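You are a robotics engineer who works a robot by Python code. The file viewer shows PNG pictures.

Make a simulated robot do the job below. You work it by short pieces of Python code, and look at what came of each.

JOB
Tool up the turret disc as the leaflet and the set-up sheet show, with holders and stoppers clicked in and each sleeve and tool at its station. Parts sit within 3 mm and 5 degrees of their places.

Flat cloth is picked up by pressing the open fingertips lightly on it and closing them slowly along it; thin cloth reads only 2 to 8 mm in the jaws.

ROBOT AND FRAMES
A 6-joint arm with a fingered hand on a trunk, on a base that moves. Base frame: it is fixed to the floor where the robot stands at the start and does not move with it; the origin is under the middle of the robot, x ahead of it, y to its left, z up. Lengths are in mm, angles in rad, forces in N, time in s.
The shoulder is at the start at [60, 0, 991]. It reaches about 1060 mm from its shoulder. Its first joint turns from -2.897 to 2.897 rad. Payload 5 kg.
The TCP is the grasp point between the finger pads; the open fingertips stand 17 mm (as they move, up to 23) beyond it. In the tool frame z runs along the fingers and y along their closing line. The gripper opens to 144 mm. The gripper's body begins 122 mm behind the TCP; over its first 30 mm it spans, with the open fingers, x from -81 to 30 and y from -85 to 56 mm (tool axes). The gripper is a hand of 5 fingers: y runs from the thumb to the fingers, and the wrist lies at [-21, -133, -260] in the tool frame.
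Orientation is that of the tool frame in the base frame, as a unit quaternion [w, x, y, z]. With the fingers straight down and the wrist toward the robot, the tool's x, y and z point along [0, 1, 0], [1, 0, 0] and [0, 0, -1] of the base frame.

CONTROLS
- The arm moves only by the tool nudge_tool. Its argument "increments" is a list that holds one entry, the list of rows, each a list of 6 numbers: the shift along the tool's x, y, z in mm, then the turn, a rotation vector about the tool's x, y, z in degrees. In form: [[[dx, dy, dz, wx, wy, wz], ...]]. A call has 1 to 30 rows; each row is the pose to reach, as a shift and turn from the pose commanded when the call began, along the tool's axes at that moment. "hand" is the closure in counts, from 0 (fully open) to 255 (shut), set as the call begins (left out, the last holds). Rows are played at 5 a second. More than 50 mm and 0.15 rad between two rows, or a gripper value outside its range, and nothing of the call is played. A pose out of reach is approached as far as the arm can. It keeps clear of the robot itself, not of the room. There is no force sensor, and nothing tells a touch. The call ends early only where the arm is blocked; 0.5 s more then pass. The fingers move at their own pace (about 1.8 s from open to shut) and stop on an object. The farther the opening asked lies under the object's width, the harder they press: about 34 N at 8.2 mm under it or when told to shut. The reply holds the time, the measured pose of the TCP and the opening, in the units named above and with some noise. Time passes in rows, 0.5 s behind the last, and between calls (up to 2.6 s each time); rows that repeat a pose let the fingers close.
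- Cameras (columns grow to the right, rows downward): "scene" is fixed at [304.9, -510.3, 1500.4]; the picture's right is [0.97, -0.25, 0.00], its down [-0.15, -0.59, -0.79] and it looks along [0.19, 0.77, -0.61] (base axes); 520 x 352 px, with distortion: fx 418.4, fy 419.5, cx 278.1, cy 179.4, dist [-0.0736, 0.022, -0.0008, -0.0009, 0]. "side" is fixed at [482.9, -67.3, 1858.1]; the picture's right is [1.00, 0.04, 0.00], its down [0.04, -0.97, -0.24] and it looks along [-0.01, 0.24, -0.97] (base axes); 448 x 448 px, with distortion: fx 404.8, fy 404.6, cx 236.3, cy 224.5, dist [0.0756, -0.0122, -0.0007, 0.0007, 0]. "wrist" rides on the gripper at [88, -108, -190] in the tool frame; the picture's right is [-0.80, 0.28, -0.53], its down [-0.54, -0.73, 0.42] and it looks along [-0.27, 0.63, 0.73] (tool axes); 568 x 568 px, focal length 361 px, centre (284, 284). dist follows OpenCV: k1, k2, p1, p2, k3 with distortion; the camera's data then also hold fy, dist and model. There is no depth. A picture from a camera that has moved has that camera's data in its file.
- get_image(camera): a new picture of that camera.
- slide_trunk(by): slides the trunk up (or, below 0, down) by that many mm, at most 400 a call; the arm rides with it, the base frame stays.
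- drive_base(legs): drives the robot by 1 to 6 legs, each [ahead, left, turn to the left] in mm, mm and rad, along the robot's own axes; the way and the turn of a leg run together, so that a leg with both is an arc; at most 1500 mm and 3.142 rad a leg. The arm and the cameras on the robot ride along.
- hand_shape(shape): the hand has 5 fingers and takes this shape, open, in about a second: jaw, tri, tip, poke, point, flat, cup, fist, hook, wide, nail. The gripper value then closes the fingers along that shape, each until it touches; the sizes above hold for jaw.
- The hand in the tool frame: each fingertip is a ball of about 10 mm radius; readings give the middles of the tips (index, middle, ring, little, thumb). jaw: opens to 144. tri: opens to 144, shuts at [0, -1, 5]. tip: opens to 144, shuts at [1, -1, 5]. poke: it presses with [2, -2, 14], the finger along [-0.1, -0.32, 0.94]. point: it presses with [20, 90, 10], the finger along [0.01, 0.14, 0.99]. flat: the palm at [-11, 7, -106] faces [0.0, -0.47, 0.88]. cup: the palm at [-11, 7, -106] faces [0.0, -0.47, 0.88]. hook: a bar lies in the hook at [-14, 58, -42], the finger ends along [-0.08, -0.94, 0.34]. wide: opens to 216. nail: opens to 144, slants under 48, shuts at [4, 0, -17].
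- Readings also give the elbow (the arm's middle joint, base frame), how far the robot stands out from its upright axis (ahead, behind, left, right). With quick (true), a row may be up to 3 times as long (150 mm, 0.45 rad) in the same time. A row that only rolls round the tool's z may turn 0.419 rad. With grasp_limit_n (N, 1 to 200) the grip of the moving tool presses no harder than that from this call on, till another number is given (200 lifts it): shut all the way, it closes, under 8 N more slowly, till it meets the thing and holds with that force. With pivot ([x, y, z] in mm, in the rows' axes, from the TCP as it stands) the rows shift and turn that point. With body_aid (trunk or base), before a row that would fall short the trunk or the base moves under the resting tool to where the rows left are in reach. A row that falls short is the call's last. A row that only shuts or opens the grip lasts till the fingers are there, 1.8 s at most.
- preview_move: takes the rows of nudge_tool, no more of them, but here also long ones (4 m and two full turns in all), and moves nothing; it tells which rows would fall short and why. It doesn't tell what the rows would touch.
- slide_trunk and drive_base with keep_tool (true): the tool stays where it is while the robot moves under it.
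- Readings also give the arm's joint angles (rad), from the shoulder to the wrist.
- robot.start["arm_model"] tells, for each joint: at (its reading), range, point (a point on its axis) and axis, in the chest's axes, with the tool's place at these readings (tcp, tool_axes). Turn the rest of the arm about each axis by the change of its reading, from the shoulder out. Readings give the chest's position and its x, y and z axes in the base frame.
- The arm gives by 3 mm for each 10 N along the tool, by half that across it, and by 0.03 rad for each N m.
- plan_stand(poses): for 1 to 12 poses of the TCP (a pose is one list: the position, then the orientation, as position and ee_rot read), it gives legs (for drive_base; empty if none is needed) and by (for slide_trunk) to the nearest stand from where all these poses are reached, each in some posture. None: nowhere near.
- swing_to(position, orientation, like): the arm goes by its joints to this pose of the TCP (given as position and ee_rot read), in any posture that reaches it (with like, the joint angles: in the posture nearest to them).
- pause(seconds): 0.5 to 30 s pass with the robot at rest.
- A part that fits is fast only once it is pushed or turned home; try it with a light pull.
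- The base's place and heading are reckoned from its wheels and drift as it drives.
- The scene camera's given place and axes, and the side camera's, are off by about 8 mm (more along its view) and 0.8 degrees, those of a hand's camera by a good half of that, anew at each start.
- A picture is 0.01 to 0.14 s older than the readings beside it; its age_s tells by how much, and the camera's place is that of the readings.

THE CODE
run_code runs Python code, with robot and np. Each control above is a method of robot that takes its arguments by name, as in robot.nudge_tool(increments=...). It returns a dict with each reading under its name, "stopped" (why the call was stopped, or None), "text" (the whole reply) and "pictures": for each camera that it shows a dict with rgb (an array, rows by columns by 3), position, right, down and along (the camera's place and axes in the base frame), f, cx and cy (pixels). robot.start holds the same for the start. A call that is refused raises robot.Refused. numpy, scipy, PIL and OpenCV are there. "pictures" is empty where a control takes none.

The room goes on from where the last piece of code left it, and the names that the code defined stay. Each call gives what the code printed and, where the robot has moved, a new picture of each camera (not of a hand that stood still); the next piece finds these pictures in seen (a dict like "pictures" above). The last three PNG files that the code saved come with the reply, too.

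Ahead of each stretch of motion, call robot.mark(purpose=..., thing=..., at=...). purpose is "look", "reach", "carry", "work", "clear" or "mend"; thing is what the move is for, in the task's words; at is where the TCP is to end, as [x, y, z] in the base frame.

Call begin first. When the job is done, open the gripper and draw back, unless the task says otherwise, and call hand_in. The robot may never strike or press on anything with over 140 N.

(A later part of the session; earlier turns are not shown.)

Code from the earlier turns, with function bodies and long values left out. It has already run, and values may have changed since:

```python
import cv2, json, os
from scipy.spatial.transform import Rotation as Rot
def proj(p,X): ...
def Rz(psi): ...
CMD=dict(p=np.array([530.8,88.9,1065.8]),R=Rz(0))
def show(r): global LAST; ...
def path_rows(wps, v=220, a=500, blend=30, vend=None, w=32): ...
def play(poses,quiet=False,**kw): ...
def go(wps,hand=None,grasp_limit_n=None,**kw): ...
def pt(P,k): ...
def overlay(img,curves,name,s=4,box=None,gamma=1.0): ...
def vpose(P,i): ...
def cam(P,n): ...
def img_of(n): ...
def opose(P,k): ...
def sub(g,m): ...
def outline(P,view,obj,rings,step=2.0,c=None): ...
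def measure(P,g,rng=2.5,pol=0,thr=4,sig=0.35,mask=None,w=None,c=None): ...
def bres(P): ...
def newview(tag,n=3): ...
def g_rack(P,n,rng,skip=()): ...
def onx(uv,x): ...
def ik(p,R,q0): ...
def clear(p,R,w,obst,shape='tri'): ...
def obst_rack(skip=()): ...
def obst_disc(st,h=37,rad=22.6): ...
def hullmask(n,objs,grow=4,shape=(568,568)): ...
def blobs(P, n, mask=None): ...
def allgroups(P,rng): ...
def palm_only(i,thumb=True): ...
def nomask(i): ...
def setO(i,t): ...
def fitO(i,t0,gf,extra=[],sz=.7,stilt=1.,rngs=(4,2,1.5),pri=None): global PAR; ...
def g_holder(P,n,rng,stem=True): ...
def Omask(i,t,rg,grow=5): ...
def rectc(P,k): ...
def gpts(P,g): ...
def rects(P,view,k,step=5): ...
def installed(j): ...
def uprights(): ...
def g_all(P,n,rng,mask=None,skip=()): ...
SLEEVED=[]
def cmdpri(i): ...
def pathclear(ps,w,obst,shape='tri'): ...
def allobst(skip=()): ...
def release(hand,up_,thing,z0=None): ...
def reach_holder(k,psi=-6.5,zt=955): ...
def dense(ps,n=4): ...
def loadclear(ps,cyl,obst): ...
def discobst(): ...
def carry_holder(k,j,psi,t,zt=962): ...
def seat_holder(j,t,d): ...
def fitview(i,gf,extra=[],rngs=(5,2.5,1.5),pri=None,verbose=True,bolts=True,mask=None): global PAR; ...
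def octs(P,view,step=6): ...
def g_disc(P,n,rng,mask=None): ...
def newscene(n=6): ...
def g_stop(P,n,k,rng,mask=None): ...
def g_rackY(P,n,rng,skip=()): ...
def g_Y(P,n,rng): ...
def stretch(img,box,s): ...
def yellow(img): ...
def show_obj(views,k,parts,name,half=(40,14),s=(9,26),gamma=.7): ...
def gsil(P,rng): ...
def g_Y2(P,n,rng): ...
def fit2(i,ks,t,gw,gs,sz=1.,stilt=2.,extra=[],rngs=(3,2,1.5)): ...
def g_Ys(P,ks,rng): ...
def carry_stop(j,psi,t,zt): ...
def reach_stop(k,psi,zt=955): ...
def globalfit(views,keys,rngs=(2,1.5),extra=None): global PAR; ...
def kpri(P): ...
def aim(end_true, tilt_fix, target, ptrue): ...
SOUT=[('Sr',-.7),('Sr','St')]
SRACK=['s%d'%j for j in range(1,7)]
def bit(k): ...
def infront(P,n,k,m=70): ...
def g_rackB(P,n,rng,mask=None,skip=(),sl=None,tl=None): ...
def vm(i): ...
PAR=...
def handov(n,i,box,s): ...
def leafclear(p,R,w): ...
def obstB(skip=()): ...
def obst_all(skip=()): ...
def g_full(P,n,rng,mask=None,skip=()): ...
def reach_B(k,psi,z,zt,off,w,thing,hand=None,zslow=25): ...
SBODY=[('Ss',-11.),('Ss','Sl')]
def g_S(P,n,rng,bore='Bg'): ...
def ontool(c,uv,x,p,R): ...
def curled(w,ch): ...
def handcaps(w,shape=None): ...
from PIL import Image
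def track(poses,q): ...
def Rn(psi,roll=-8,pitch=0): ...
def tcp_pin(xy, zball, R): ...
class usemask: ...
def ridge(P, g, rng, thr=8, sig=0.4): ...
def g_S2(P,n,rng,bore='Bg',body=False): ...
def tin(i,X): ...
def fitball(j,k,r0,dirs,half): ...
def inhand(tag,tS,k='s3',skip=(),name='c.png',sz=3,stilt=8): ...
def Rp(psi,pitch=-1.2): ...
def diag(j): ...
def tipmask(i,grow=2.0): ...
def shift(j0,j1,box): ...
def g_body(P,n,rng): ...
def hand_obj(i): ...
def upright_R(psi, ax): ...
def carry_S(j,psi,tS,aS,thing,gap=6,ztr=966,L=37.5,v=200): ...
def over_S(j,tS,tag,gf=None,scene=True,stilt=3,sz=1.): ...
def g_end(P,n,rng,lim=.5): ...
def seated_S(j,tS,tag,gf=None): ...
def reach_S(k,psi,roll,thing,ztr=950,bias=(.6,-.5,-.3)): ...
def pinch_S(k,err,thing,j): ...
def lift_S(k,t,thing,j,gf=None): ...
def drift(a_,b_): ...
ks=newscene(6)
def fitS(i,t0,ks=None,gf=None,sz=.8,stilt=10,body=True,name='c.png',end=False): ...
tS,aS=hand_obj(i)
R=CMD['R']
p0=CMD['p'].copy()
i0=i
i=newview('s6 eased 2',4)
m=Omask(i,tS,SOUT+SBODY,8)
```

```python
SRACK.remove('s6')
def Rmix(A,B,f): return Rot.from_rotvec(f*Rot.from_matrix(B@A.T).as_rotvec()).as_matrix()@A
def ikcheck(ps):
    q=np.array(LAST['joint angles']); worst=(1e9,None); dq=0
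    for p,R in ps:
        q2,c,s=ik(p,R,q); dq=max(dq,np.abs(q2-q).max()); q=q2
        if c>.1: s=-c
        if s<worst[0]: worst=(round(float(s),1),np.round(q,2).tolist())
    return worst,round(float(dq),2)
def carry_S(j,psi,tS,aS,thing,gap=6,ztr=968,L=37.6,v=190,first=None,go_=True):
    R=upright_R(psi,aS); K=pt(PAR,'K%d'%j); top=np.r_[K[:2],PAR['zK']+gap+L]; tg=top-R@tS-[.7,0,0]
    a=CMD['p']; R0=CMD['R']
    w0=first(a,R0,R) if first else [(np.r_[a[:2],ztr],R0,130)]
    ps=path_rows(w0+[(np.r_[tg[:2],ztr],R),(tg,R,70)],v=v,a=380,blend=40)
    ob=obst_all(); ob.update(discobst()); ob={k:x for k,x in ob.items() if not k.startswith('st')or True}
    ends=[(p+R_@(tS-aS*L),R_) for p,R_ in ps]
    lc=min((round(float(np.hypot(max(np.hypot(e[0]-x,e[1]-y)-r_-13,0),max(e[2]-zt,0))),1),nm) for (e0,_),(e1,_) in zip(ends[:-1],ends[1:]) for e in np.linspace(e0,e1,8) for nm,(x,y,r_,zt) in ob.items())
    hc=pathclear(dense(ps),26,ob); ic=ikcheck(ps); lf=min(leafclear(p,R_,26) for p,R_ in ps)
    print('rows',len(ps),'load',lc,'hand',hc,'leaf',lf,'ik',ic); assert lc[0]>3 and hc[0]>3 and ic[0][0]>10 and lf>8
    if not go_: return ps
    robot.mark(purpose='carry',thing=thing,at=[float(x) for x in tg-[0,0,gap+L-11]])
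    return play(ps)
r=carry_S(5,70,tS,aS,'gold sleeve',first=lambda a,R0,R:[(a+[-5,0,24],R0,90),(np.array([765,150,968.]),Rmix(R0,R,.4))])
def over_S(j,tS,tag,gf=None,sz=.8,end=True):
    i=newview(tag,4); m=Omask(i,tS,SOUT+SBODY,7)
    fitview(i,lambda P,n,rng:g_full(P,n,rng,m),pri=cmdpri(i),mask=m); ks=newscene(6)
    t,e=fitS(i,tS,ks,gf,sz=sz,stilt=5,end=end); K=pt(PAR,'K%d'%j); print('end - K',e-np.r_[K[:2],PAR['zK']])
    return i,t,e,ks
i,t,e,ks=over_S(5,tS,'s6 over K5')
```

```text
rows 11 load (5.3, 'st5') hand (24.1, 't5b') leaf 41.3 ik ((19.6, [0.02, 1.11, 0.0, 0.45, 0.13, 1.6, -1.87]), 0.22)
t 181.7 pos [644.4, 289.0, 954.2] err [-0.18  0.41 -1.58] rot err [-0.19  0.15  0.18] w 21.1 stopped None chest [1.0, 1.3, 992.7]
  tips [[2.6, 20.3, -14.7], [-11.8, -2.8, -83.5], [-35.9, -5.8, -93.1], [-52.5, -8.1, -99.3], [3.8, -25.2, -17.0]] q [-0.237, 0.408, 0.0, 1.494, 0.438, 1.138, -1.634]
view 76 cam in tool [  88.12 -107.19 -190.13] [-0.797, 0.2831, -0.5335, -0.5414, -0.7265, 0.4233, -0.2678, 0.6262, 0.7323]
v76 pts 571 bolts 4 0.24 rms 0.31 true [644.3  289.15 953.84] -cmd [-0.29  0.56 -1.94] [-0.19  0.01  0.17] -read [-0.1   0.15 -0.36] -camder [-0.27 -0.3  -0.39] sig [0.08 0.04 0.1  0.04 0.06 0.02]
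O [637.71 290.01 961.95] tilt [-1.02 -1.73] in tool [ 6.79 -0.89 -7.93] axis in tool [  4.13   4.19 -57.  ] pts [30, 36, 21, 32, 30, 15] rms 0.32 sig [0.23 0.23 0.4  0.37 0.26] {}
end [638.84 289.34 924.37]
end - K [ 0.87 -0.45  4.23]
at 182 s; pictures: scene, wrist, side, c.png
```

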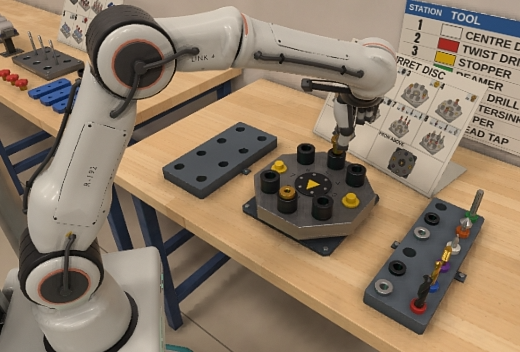

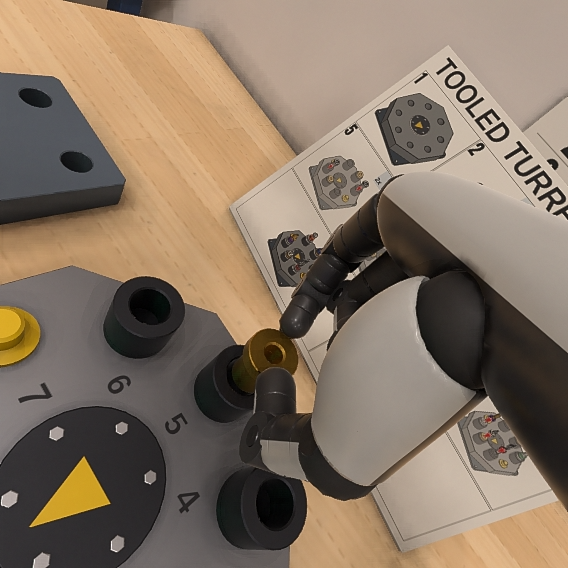

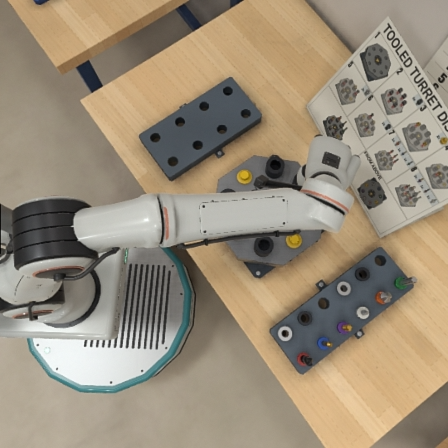

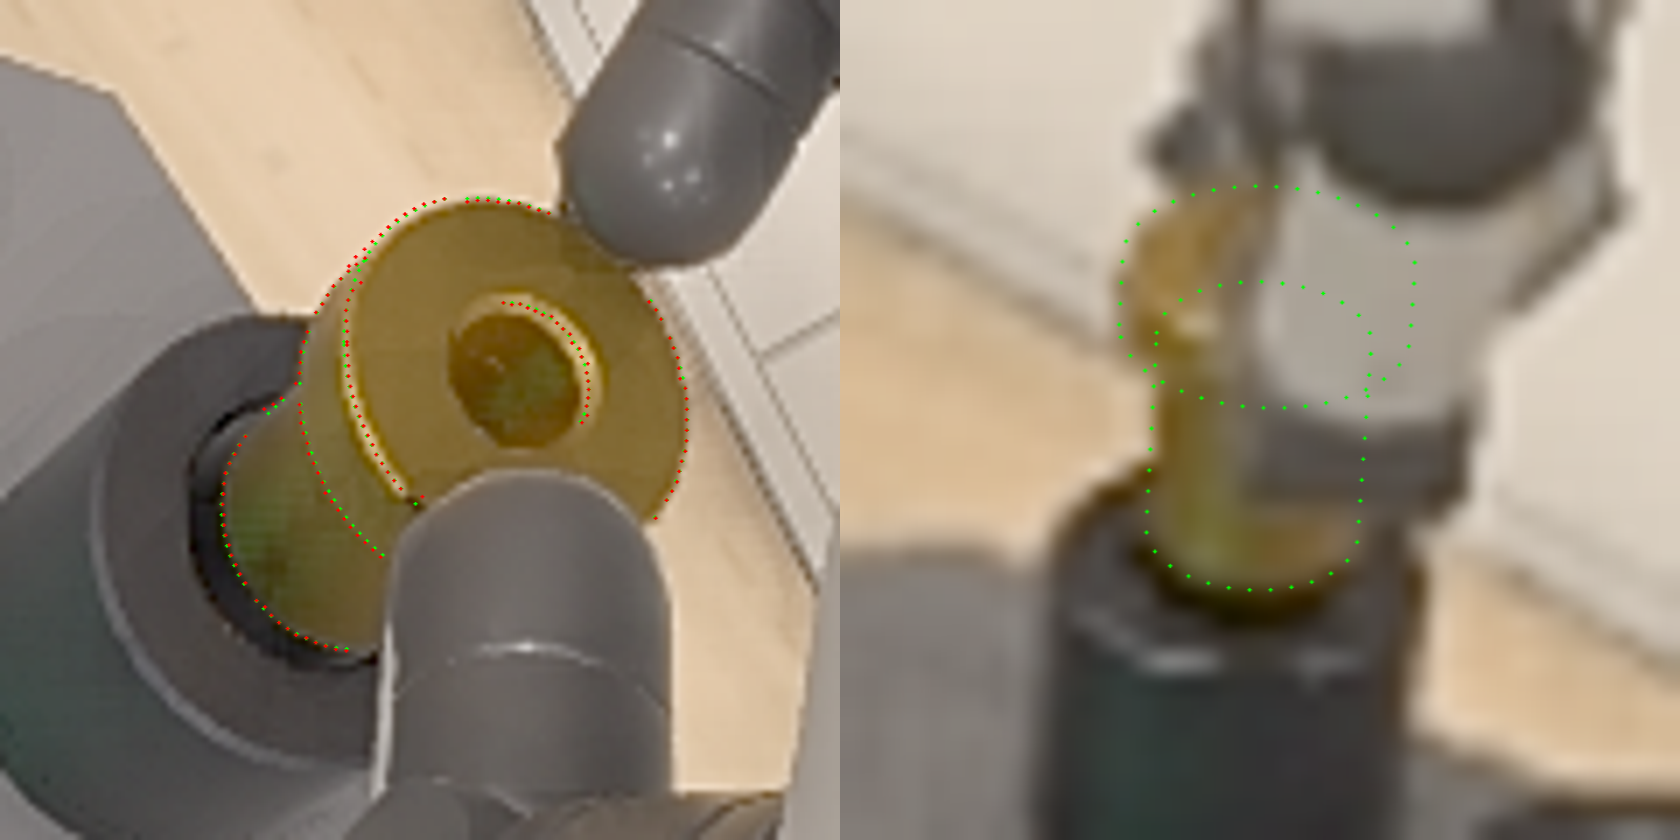

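```python
def insert_S(j,i,t,e,gf=None,top_h=11.2):
    K=pt(PAR,'K%d'%j); KT=np.r_[K[:2],PAR['zK']]; p,Rv=vpose(PAR,i); z0=p[2]-CMD['p'][2]; h=min(2.5,(e-KT)[2]-.5)
    p1,R1=aim(e,(-PAR['Otx'],-PAR['Oty']),KT+[0,0,h],p); p2=p1-[0,0,h+6]
    big=max(np.linalg.norm((p1-CMD['p'])[:2]),(CMD['p']-p1)[2]/2)>2.2
    ps=([((CMD['p']+p1)/2+[0,0,.3],Rmix(CMD['R'],R1,.5))] if big else [])+[(p1,R1),(p1-[0,0,3.5],R1),(p2,R1)]
    r=play(ps)
    i=newview('in K%d'%j,3); m=Omask(i,t,SOUT+SBODY,7); fitview(i,lambda P,n,rng:g_full(P,n,rng,m),pri=cmdpri(i),mask=m)
    p,Rv=vpose(PAR,i); z1=p[2]-CMD['p'][2]; Gs,t1=fitO(i,t,gf or g_S2,[],sz=.5,stilt=2,rngs=(3,2,1.5)); print('z offsets',z0,z1,'in hand moved',t1-t)
    assert z1<max(z0,-.3)+1.2 and abs(t1-t).max()<1.5
    top=p+Rv@((t+t1)/2); d=np.r_[-(top-KT)[:2]*.7,KT[2]+top_h-.7-top[2]]; print('top',top-KT,'move',d)
    r=go([(CMD['p']+d,CMD['R'])],v=40,a=200)
    return seated_S(j,t1,'seated K%d'%j,gf)
i,t=insert_S(5,i,t,e)
```

```text
t 183.3 pos [643.9, 288.1, 944.9] err [-0.7  -0.42 -0.46] rot err [0.01 0.07 0.12] w 21.2 stopped None chest [1.0, 1.3, 992.7]
  tips [[3.2, 20.2, -16.0], [-11.8, -2.8, -83.5], [-35.9, -5.8, -93.1], [-52.5, -8.1, -99.3], [1.7, -26.4, -18.1]] q [-0.225, 0.436, 0.0, 1.487, 0.461, 1.159, -1.656]
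view 77 cam in tool [  86.93 -106.24 -189.51] [-0.7961, 0.2849, -0.5339, -0.5427, -0.7265, 0.4216, -0.2677, 0.6254, 0.733]
v77 pts 558 bolts 4 0.30 rms 0.30 true [644.94 288.49 944.12] -cmd [ 0.35 -0.03 -1.24] [-0.02 -0.14  0.2 ] -read [ 1.04  0.39 -0.78] -camder [-0.53 -0.42 -0.1 ] sig [0.07 0.04 0.1  0.04 0.06 0.02]
O [639.11 287.98 952.85] tilt [1.59 1.84] in tool [ 5.92 -1.79 -8.5 ] axis in tool [  1.78   3.54 -57.16] pts [32, 38, 21, 34] rms 0.35 sig [0.34 0.35 0.61 0.86 0.65] {}
z offsets -1.9373298193896744 -1.2440451841265485 in hand moved [-0.87 -0.9  -0.57]
top [ 0.88 -1.21 32.5 ] move [ -0.62   0.85 -22.  ]
t 184.4 pos [644.9, 289.4, 923.7] err [0.92 0.03 0.33] rot err [-0.1   0.09  0.13] w 21.7 stopped None chest [1.0, 1.3, 992.7]
  tips [[3.2, 20.2, -16.0], [-11.8, -2.8, -83.5], [-35.9, -5.8, -93.1], [-52.5, -8.1, -99.3], [1.7, -26.4, -18.1]] q [-0.227, 0.452, 0.0, 1.515, 0.494, 1.121, -1.681]
view 78 cam in tool [  88.33 -107.39 -187.98] [-0.7953, 0.2855, -0.5347, -0.5439, -0.7256, 0.4215, -0.2677, 0.626, 0.7324]
v78 pts 559 bolts 4 0.23 rms 0.31 true [644.44 289.47 923.31] -cmd [ 0.46  0.1  -0.06] [-0.07 -0.1   0.22] -read [-0.46  0.07 -0.39] -camder [-0.37 -0.43  1.67] sig [0.05 0.03 0.09 0.03 0.05 0.02]
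O [638.43 288.99 932.12] tilt [1.36 1.29] in tool [ 6.11 -1.83 -8.57] axis in tool [  2.39   3.5  -57.14] pts [31, 38, 21, 31] rms 0.25 sig [0.38 0.4  0.72 0.83 0.65] {}
top over holder [ 0.46 -0.8  11.98]
at 184 s; pictures: scene, wrist, side, c.png
```

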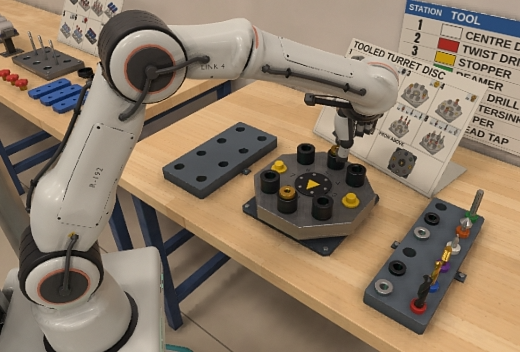

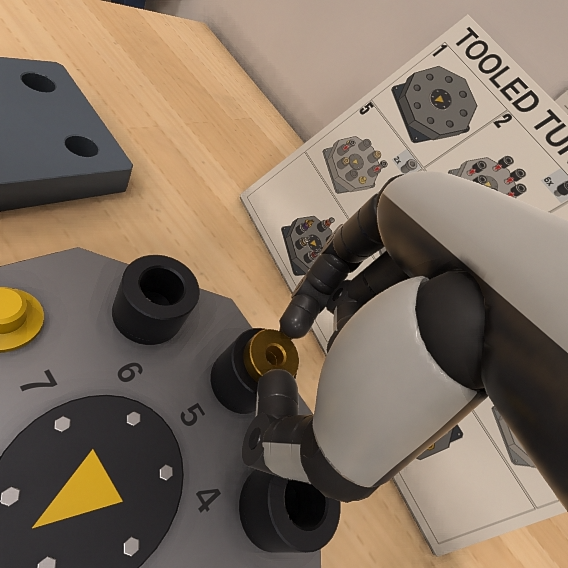

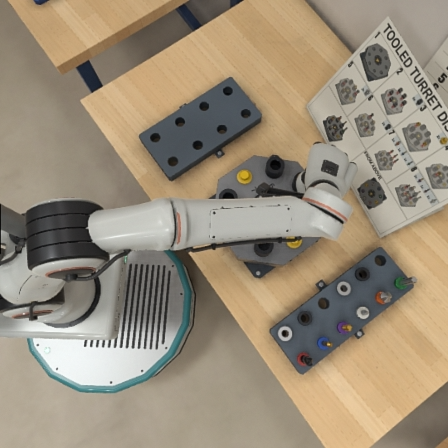

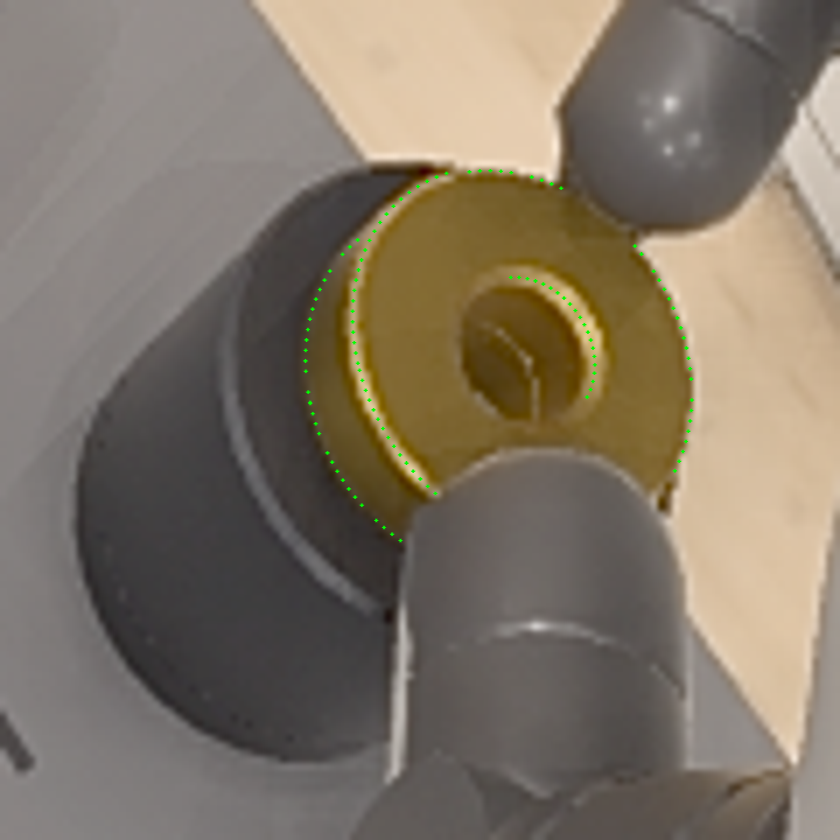

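```python
SLEEVED.append(5); ZN=857.2
def leave_S(j,thing,gf=None):
    r=release(179,28,thing); K=pt(PAR,'K%d'%j)
    i=newview('after K%d'%j,3); fitview(i,lambda P,n,rng:g_full(P,n,rng,hullmask(n,[('K%d'%q,[(18.,12.),(18.,0.)]) for q in SLEEVED],2)),pri=cmdpri(i))
    Gs,t=fitO(i,tin(i,np.r_[K[:2],931.2]),gf or g_S2,[],sz=1.5,stilt=2,rngs=(3,2,1.5),pri=lambda P:(pt(P,'O')-K)[:2]/.35)
    print('top over holder',pt(PAR,'O')-np.r_[K[:2],PAR['zK']]); assert abs(PAR['Oz']-931.2)<1.6
leave_S(5,'gold sleeve')
i,err=reach_S('s1',80,0,'silver sleeve',ztr=952,bias=(.5,-.4,-.5))
```

```text
t 186.6 pos [644.3, 289.2, 950.2] err [ 0.32 -0.17 -1.17] rot err [0.01 0.07 0.12] w 42.6 stopped None chest [1.0, 1.3, 992.7]
  tips [[3.5, 31.6, -15.9], [-12.0, -5.1, -66.2], [-36.6, -10.3, -79.1], [-52.6, -12.3, -87.6], [2.7, -33.1, -18.6]] q [-0.227, 0.431, 0.0, 1.478, 0.452, 1.169, -1.648]
view 79 cam in tool [  87.67 -107.09 -189.12] [-0.7973, 0.284, -0.5327, -0.5411, -0.7274, 0.4221, -0.2676, 0.6247, 0.7336]
v79 pts 535 bolts 4 0.32 rms 0.29 true [644.67 289.08 950.4 ] -cmd [ 0.69 -0.29 -0.97] [-0.05 -0.09  0.2 ] -read [ 0.37 -0.12  0.2 ] -camder [-0.01 -0.3   1.46] sig [0.08 0.04 0.1  0.04 0.06 0.02]
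O [638.21 289.43 930.29] tilt [0.29 0.92] in tool [ 4.75 -3.41 20.29] axis in tool [  3.11   4.4  -57.05] pts [28, 41, 19, 23] rms 0.29 sig [0.31 0.32 0.68 0.84 0.75] {}
top over holder [ 0.24 -0.36 10.15]
rows 14 clear (12.4, 's2') leaf 142.3 q [ 0.36  0.52  0.    1.56  0.22  1.52 -2.47] 0.0 80
t 189.8 pos [610.9, -73.9, 853.4] err [ 0.29 -1.03  0.2 ] rot err [0.12 0.1  0.02] w 42.6 stopped None chest [2.7, 0.1, 993.5]
  tips [[3.5, 31.6, -15.9], [-12.0, -5.1, -66.2], [-36.6, -10.3, -79.1], [-52.6, -12.3, -87.6], [2.7, -33.1, -18.6]] q [0.365, 0.517, 0.0, 1.564, 0.225, 1.518, -2.475]
view 80 cam in tool [  87.59 -106.59 -189.6 ] [-0.7972, 0.284, -0.5327, -0.5418, -0.7259, 0.4238, -0.2663, 0.6264, 0.7326]
v80 pts 511 bolts 4 0.21 rms 0.48 true [611.09 -72.81 853.71] -cmd [0.48 0.05 0.51] [-0.02  0.01 -0.04] -read [0.19 1.09 0.31] -camder [-0.23 -0.02  0.93] sig [0.08 0.09 0.14 0.02 0.04 0.02]
to go [ 0.02 -0.46 -1.02] s1 in tool [ 4.6  -1.75 -9.77]
at 190 s; pictures: scene, wrist, side, c.png
```

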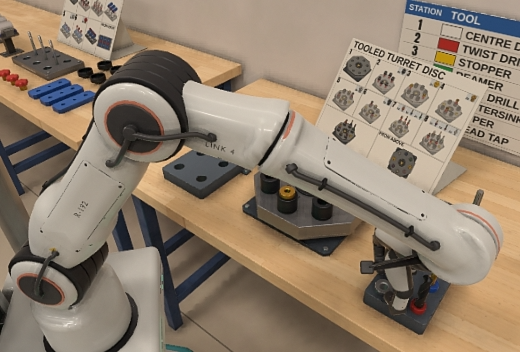

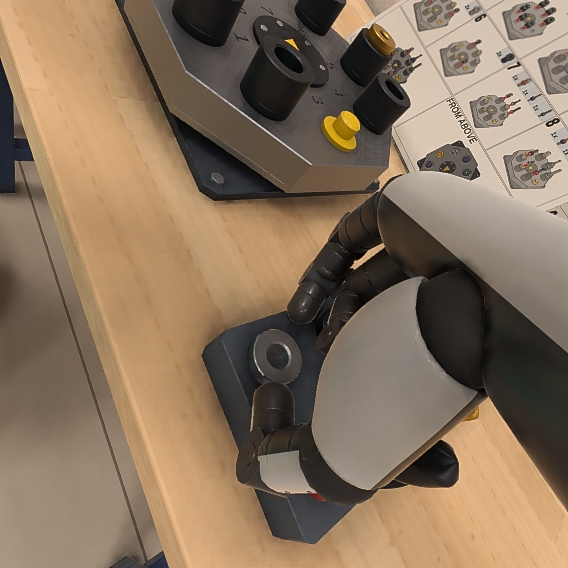

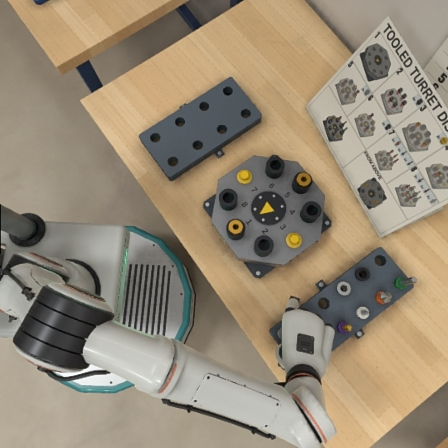

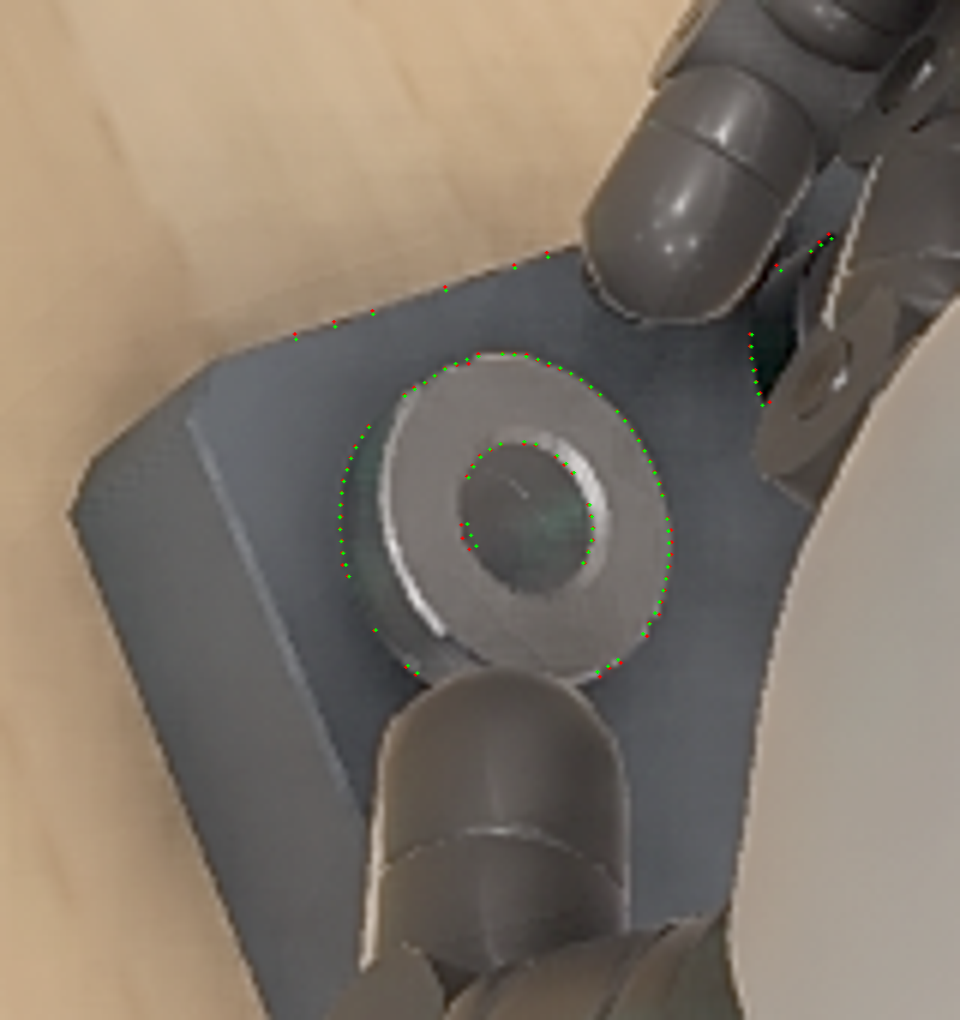

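```python
def mk_gS(key):
    def gf(P,n,rng):
        i=int(n[1:]); Gs=[]
        with usemask(i,tipmask(i)):
            g=outline(P,n,'O',[('Sr',-.7)],1.5); Gs.append(measure(P,sub(g,g['nr']@[.95,-.3]>.15),rng,0,thr=4,sig=.4))
            g=outline(P,n,'O',[('Sc',-.4)],1.5); Gs.append(ridge(P,sub(g,g['nr']@[-.95,-.1]>.3),rng))
            g=outline(P,n,'O',[(key,-.5)],1.2); Gs.append(ridge(P,sub(g,g['nr']@[.85,-.5]>.4),rng))
            g=outline(P,n,'O',[('Sr','St')],1.5); Gs.append(measure(P,sub(g,g['nr']@[-.95,-.1]>.45),rng,0,thr=3,sig=.7))
        return Gs
    return gf
PAR['Sds']=8.1; PAR['Sdb']=9.5; g_Ss=mk_gS('Sds')
Gs,t=fitO(i,tin(i,pt(PAR,'s1')),g_Ss,['Sds'],sz=.3,stilt=.3,rngs=(2,1.5,1.5))
NP=np.array([4.2,-1.3,-4.5]); p,Rv=vpose(PAR,i); err=np.r_[(pt(PAR,'s1')+pt(PAR,'O'))[:2]/2,ZN]-(p+Rv@NP); print(err)
def pinch_S(k,err,lim=18):
    R=CMD['R']; p0=CMD['p']+err
    r=play([(p0,R)]*5,hand=255,grasp_limit_n=lim); assert 20<r['gripper_width']<32
    i=newview(k+' pinched',2); fitview(i,g_full,pri=cmdpri(i)); t=tin(i,pt(PAR,k)); print('in tool',t)
    return i,t
i,t=pinch_S('s1',err)
```

```text
O [606.56 -73.83 863.46] tilt [-0.04  0.14] in tool [ 4.29 -1.8  -9.75] axis in tool [ -0.12   0.05 -57.3 ] pts [47, 43, 25, 24] rms 0.47 sig [0.16 0.17 0.28 0.28 0.29 0.14] {'Sds': 7.92}
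[-0.32 -0.42 -1.02]
t 191.3 pos [609.5, -72.7, 852.7] err [-0.79  0.59  0.52] rot err [0.   0.   0.02] w 26.4 stopped None chest [2.7, 0.1, 993.5]
  tips [[3.9, 22.3, -17.1], [-11.4, -4.8, -72.1], [-35.0, -8.8, -82.9], [-51.4, -11.0, -91.9], [3.1, -26.2, -17.1]] q [0.367, 0.517, 0.0, 1.567, 0.227, 1.515, -2.477]
view 81 cam in tool [  85.79 -108.52 -189.  ] [-0.7973, 0.2825, -0.5333, -0.5416, -0.7248, 0.4259, -0.2662, 0.6284, 0.7309]
v81 pts 523 bolts 4 0.21 rms 0.49 true [610.46 -73.36 853.3 ] -cmd [ 0.17 -0.07  1.12] [-0.06 -0.12 -0.05] -read [ 0.96 -0.66  0.6 ] -camder [-0.96 -0.07  1.55] sig [0.08 0.09 0.14 0.02 0.04 0.02]
in tool [  4.05  -1.11 -10.19]
at 191 s; pictures: scene, wrist, side
```

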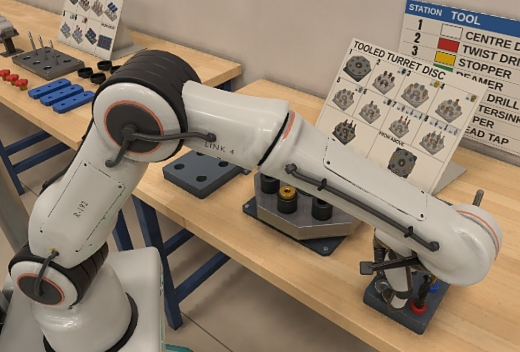

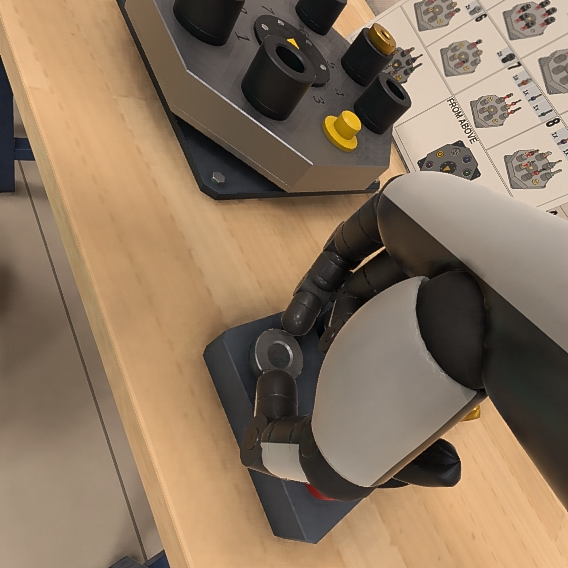

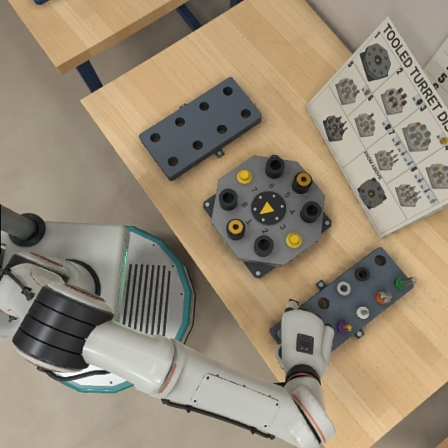

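```python
def lift_S(k,t,thing,j,gf):
    R=CMD['R']; p0=CMD['p'].copy(); K=pt(PAR,'K%d'%j)
    robot.mark(purpose='carry',thing=thing,at=[float(x) for x in np.r_[K[:2],931.2]-R@np.array([5.7,-1,-8])])
    r=play([(p0+[.4*min(1,d/14),0,d],R) for d in (3,8,15,21)])
    tS=t+[1.,0,1.6]; i0=newview(k+' half',3); m=Omask(i0,tS,SOUT+SBODY)
    fitview(i0,lambda P,n,rng:g_full(P,n,rng,m,(k,)),pri=cmdpri(i0),mask=m)
    Gs,t=fitO(i0,tS,gf,[],sz=1.,stilt=3,rngs=(4,3,2,1.5)); assert t[2]<-6 and 19<r['gripper_width']<28 and np.hypot(PAR['Otx'],PAR['Oty'])<6
    r=play([(p0+[.4,0,d],R) for d in (25,31,34)])
    i=newview(k+' lifted',4); m=Omask(i,t,SOUT+SBODY)
    fitview(i,lambda P,n,rng:g_full(P,n,rng,m,(k,)),pri=cmdpri(i),mask=m); drift(i0,i)
    t,e=fitS(i,t,newscene(5),gf,sz=.6,stilt=4); return i,t
i,t=lift_S('s1',t,'silver sleeve',8,g_Ss)
```

```text
t 193.1 pos [611.2, -74.1, 873.1] err [ 0.51 -0.81 -0.08] rot err [0.   0.   0.02] w 22.9 stopped None chest [2.8, 0.0, 993.5]
  tips [[3.2, 21.2, -15.5], [-12.2, -4.3, -82.6], [-36.0, -5.9, -92.2], [-52.7, -7.6, -99.0], [3.3, -25.7, -17.1]] q [0.367, 0.496, 0.0, 1.546, 0.202, 1.557, -2.466]
view 82 cam in tool [  86.6  -107.95 -188.8 ] [-0.7966, 0.2832, -0.5341, -0.5423, -0.7251, 0.4244, -0.2671, 0.6277, 0.7312]
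v82 pts 512 bolts 4 0.35 rms 0.43 true [611.14 -74.09 873.36] -cmd [ 0.45 -0.8   0.18] [-0.1  -0.12  0.  ] -read [-0.06  0.01  0.26] -camder [-1.48  0.12  1.4 ] sig [0.1  0.1  0.15 0.03 0.04 0.02]
O [606.41 -75.03 882.53] tilt [1.06 0.32] in tool [ 4.47 -1.76 -9.17] axis in tool [ -0.63  -1.07 -57.29] pts [30, 36, 25, 30] rms 0.42 sig [0.43 0.47 0.87 1.01 0.73] {}
t 194.0 pos [610.5, -74.9, 886.3] err [-0.19 -1.61  0.12] rot err [0.   0.   0.02] w 22.9 stopped None chest [2.7, 0.0, 993.5]
  tips [[3.2, 21.2, -15.5], [-11.9, -3.9, -83.4], [-35.3, -5.5, -91.7], [-51.7, -6.3, -100.1], [3.3, -25.7, -17.1]] q [0.365, 0.482, 0.0, 1.536, 0.188, 1.581, -2.461]
view 83 cam in tool [  86.3  -106.17 -187.9 ] [-0.7961, 0.2832, -0.5347, -0.5426, -0.7253, 0.4237, -0.2678, 0.6274, 0.7312]
v83 pts 562 bolts 4 0.42 rms 0.44 true [610.65 -73.77 886.11] -cmd [-0.04 -0.48 -0.08] [-0.14 -0.12  0.01] -read [ 0.15  1.13 -0.19] -camder [-2.05 -0.35  1.8 ] sig [0.11 0.1  0.15 0.03 0.04 0.02]
drift px: bore [0.   0.01] index [-0.03 -0.  ] thumb [0.01 0.01]
O [605.81 -74.62 895.31] tilt [-0.88 -1.32] in tool [ 4.6  -1.7  -9.21] axis in tool [  1.32   0.52 -57.28] pts [32, 34, 25, 26, 28, 20] rms 0.38 sig [0.21 0.23 0.41 0.34 0.25] {}
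end [606.68 -75.19 857.73]
at 194 s; pictures: scene, wrist, side, c.png
```

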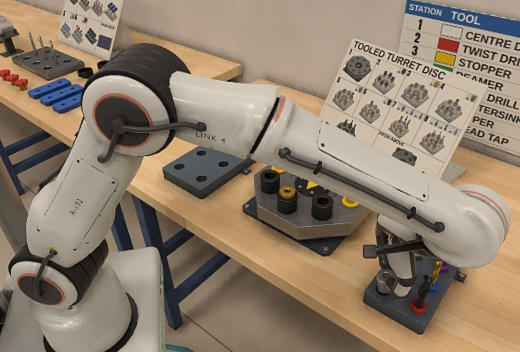

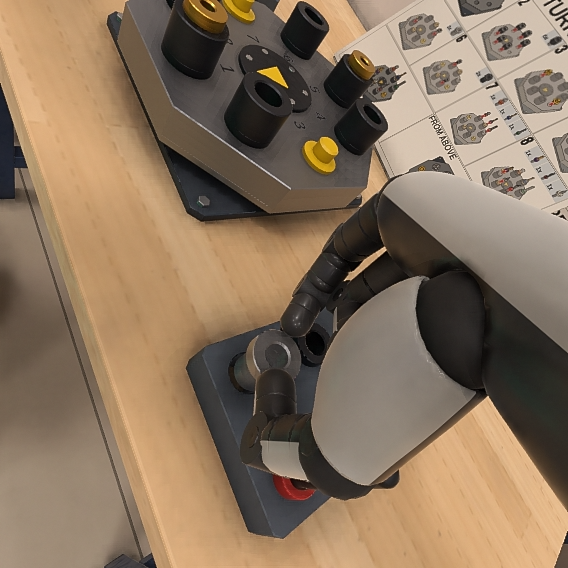

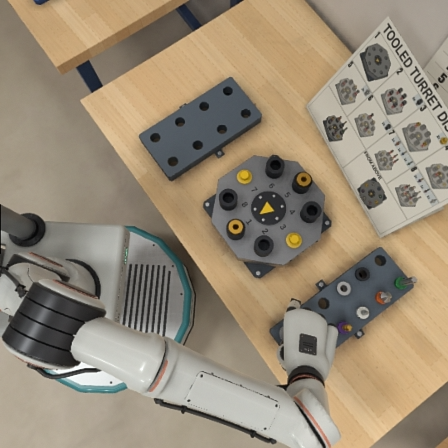

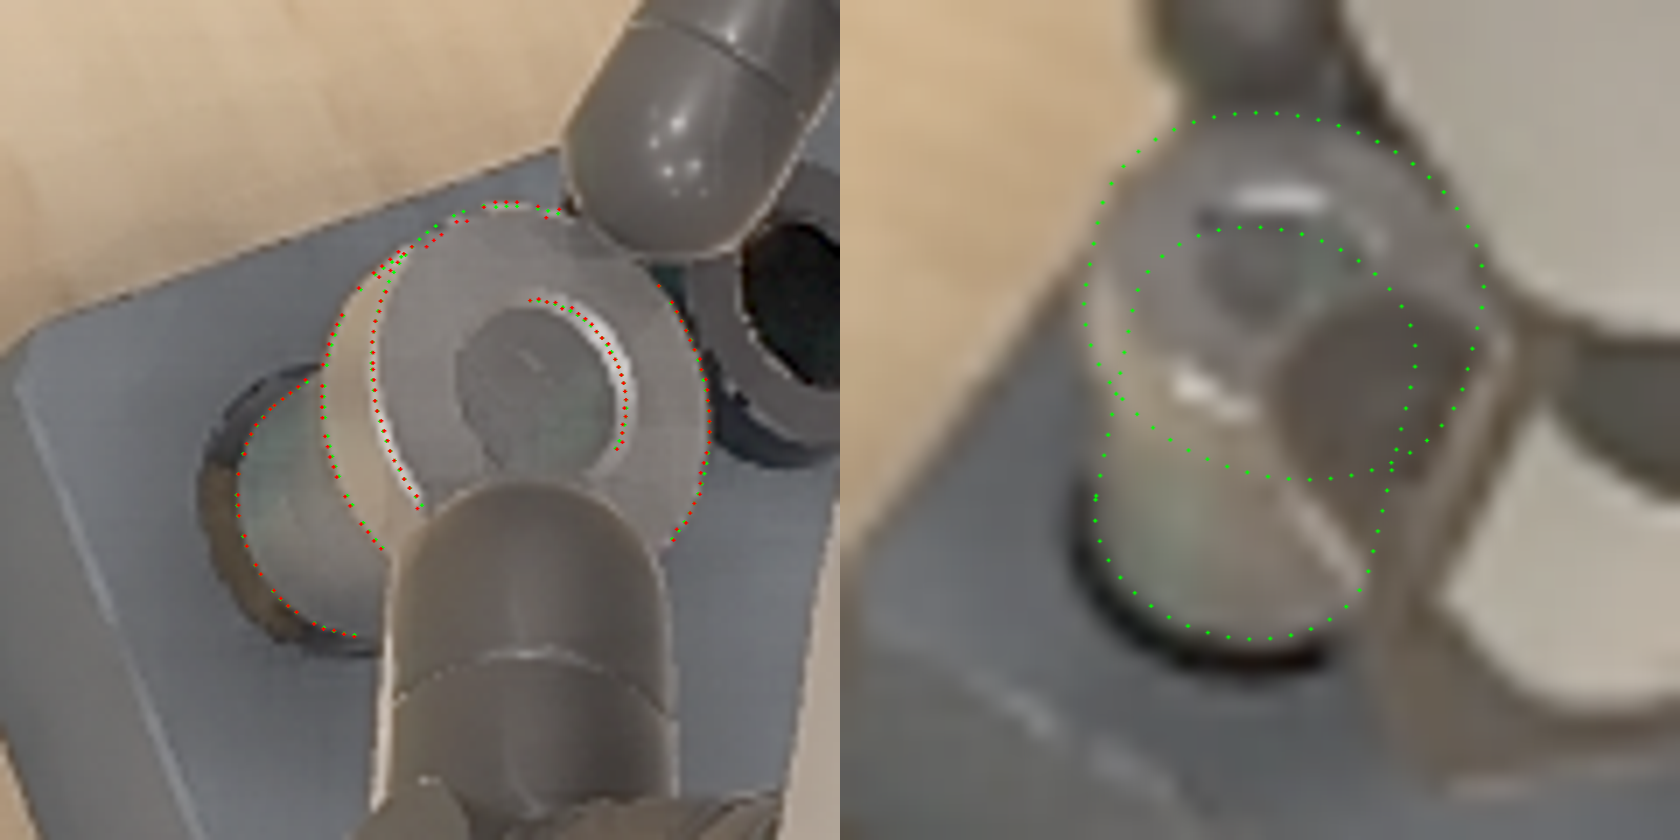

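```python
SRACK.remove('s1'); tS,aS=hand_obj(i)
for j in (8,4,2,6):
    print(j,[(psi,clear(np.r_[pt(PAR,'K%d'%j)[:2],931.2]-Rz(psi)@tS-[0,0,1],Rz(psi),42,{k:x for k,x in obst_all().items() if k not in ('st%d'%j,'K%d'%j)})) for psi in (56,62,68,74,80)])
r=carry_S(8,68,tS,aS,'silver sleeve',ztr=975,gap=6.5)
i,t,e,ks=over_S(8,tS,'s1 over K8',g_Ss)
```

```text
8 [(56, (29.6, 'Z7')), (62, (24.2, 'sl1')), (68, (18.5, 'sl1')), (74, (13.0, 'sl1')), (80, (8.0, 'sl1'))]
4 [(56, (29.5, 'Z3')), (62, (27.7, 'st5')), (68, (22.8, 'st5')), (74, (17.8, 'sl5')), (80, (12.5, 'sl5'))]
2 [(56, (43.3, 'Z3')), (62, (47.3, 'Z3')), (68, (50.3, 'Z3')), (74, (51.3, 'st1')), (80, (48.0, 'st1'))]
6 [(56, (34.4, 'sl5')), (62, (35.9, 'sl5')), (68, (37.0, 'sl5')), (74, (37.8, 'sl5')), (80, (39.0, 'sl5'))]
rows 15 load (5.8, 'st8') hand (23.7, 't2b') leaf 300.9 ik ((74.5, [-0.26, -0.11, 0.0, 2.11, 0.44, 1.01, -1.58]), 0.12)
t 197.5 pos [461.6, 238.9, 956.2] err [0.55 1.16 1.26] rot err [-0.24 -0.23 -0.15] w 22.9 stopped None chest [0.2, 0.7, 991.8]
  tips [[3.2, 21.2, -15.5], [-11.9, -3.9, -83.4], [-35.3, -5.5, -91.7], [-51.7, -6.3, -100.1], [3.3, -25.7, -17.1]] q [-0.267, -0.115, 0.0, 2.114, 0.44, 1.002, -1.576]
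view 84 cam in tool [  87.51 -106.82 -189.81] [-0.7979, 0.285, -0.5311, -0.5418, -0.7254, 0.4246, -0.2642, 0.6266, 0.7332]
v84 pts 454 bolts 0 0.00 rms 0.27 true [461.59 238.71 955.33] -cmd [0.54 0.97 0.4 ] [-0.35 -0.21 -0.13] -read [-0.01 -0.19 -0.87] -camder [-0.21 -1.18 -0.27] sig [0.06 0.06 0.08 0.02 0.02 0.02]
O [457.18 239.1  963.77] tilt [-1.21 -2.  ] in tool [ 4.38 -1.26 -8.37] axis in tool [  3.29   0.63 -57.2 ] pts [17, 36, 26, 22, 30, 15] rms 0.29 sig [0.28 0.23 0.5  0.35 0.24] {}
end [458.49 238.31 926.2 ]
end - K [1.48 0.58 6.06]
at 198 s; pictures: scene, wrist, side, c.png
```

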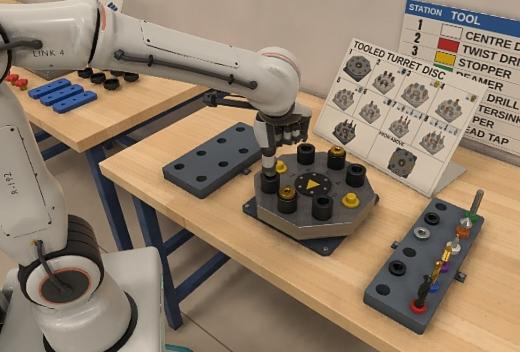

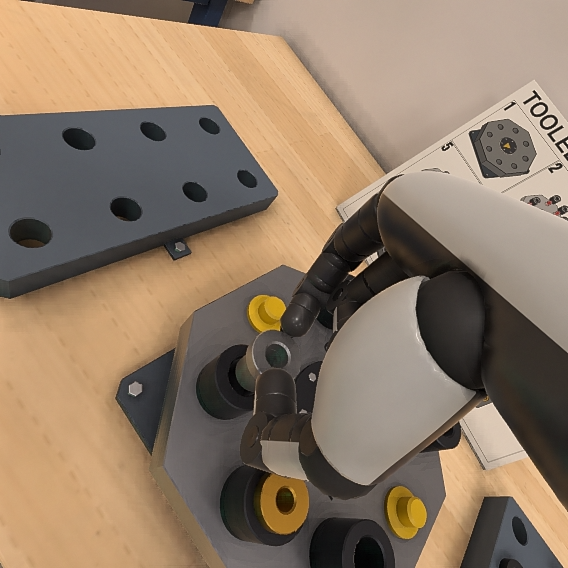

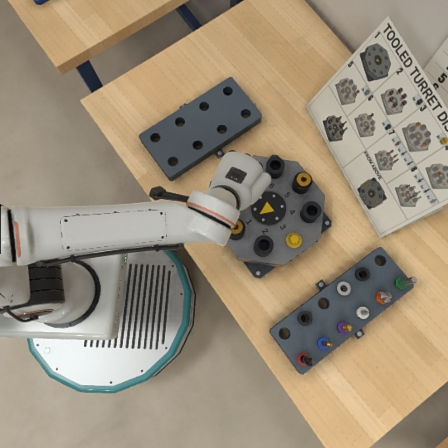

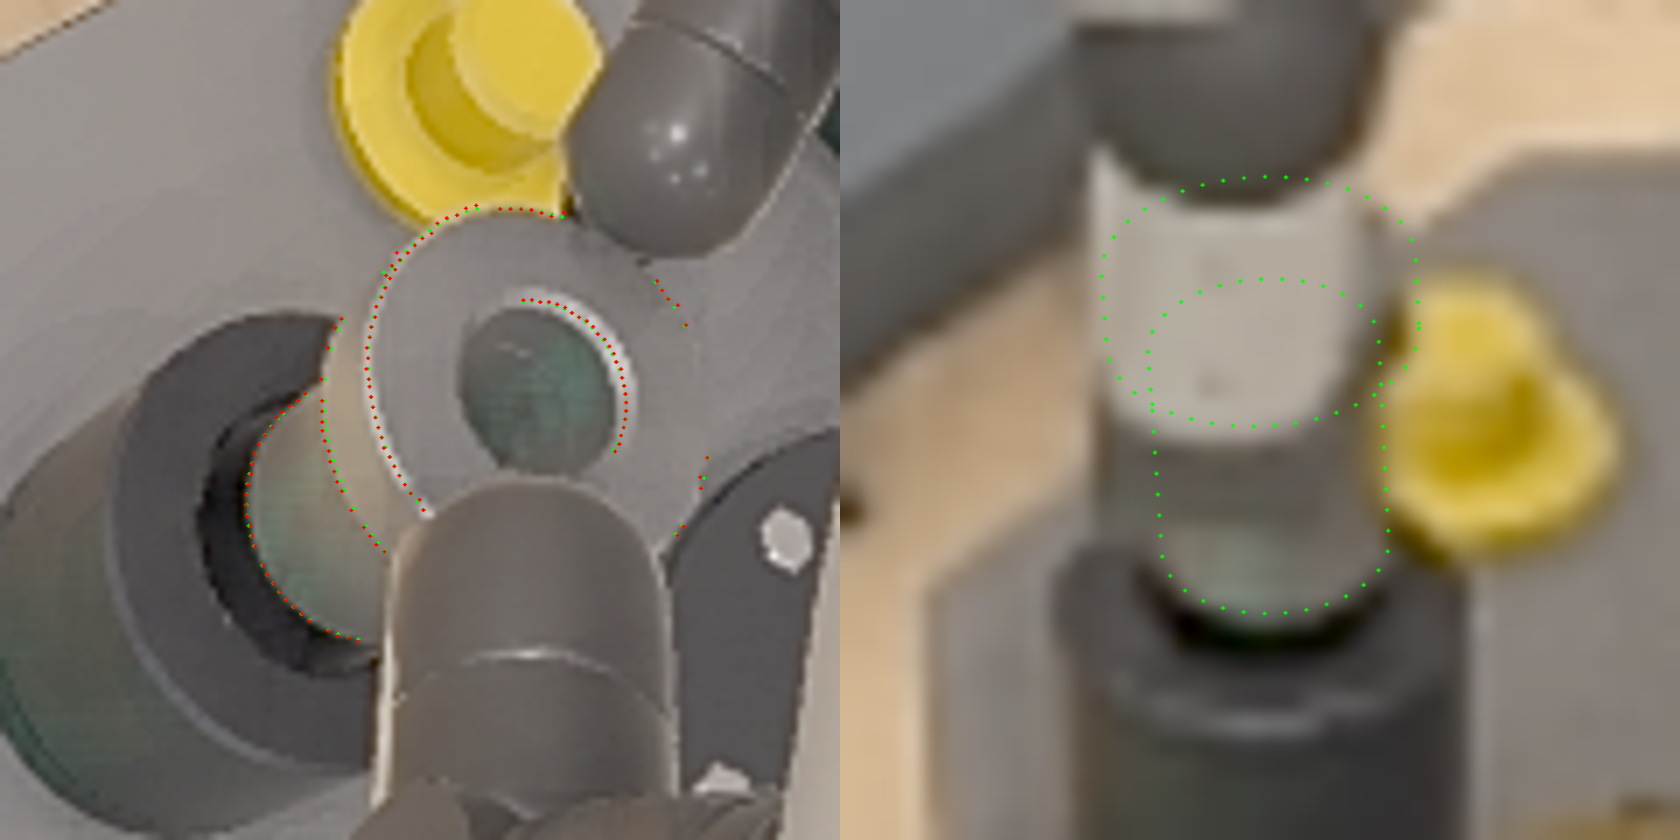

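```python
i,t=insert_S(8,i,t,e,g_Ss,top_h=10.9)
```

```text
t 199.1 pos [459.8, 235.5, 941.7] err [-0.78 -1.05 -1.05] rot err [-0.16  0.2  -0.13] w 22.9 stopped None chest [0.2, 0.7, 991.8]
  tips [[3.2, 21.2, -15.5], [-11.9, -3.9, -83.4], [-35.3, -5.5, -91.7], [-51.7, -6.3, -100.1], [3.3, -25.7, -17.1]] q [-0.241, -0.08, 0.0, 2.119, 0.482, 1.025, -1.627]
view 85 cam in tool [  87.09 -107.15 -189.27] [-0.7959, 0.2829, -0.5353, -0.5433, -0.7239, 0.4252, -0.2672, 0.6292, 0.7299]
v85 pts 435 bolts 0 0.00 rms 0.26 true [460.68 236.94 942.15] -cmd [ 0.1  0.4 -0.6] [-0.15  0.03 -0.1 ] -read [0.88 1.44 0.45] -camder [-0.52  0.55  0.9 ] sig [0.06 0.06 0.08 0.02 0.02 0.02]
O [456.47 236.93 950.93] tilt [1.41 0.29] in tool [ 4.44 -1.48 -8.54] axis in tool [  2.79  -0.47 -57.23] pts [15, 35, 25, 29] rms 0.37 sig [0.27 0.26 0.5  1.16 0.68] {}
z offsets 0.397998518739314 -0.6012178404314454 in hand moved [ 0.06 -0.22 -0.18]
top [-0.47 -0.71 30.71] move [  0.33   0.49 -20.51]
t 200.2 pos [460.9, 237.2, 922.4] err [-0.01  0.16  0.16] rot err [-0.07  0.07 -0.25] w 22.9 stopped None chest [0.2, 0.8, 991.9]
  tips [[3.2, 21.2, -15.5], [-11.9, -3.9, -83.4], [-35.3, -5.5, -91.7], [-51.7, -6.3, -100.1], [3.3, -25.7, -17.1]] q [-0.241, -0.054, 0.0, 2.143, 0.525, 0.981, -1.662]
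view 86 cam in tool [  86.85 -107.35 -188.35] [-0.7961, 0.286, -0.5334, -0.5441, -0.7242, 0.4237, -0.2651, 0.6275, 0.7321]
v86 pts 413 bolts 0 0.00 rms 0.26 true [461.71 237.1  922.25] -cmd [0.79 0.06 0.01] [-0.15  0.12 -0.12] -read [ 0.81 -0.1  -0.15] -camder [-0.12 -0.54  1.65] sig [0.06 0.05 0.08 0.02 0.03 0.02]
O [457.38 237.1  931.41] tilt [1.16 0.98] in tool [ 4.59 -1.52 -8.9 ] axis in tool [  2.33   0.   -57.25] pts [14, 36, 26, 24] rms 0.31 sig [0.37 0.32 0.69 1.09 0.75] {}
top over holder [ 0.37 -0.63 11.27]
at 200 s; pictures: scene, wrist, side, c.png
```

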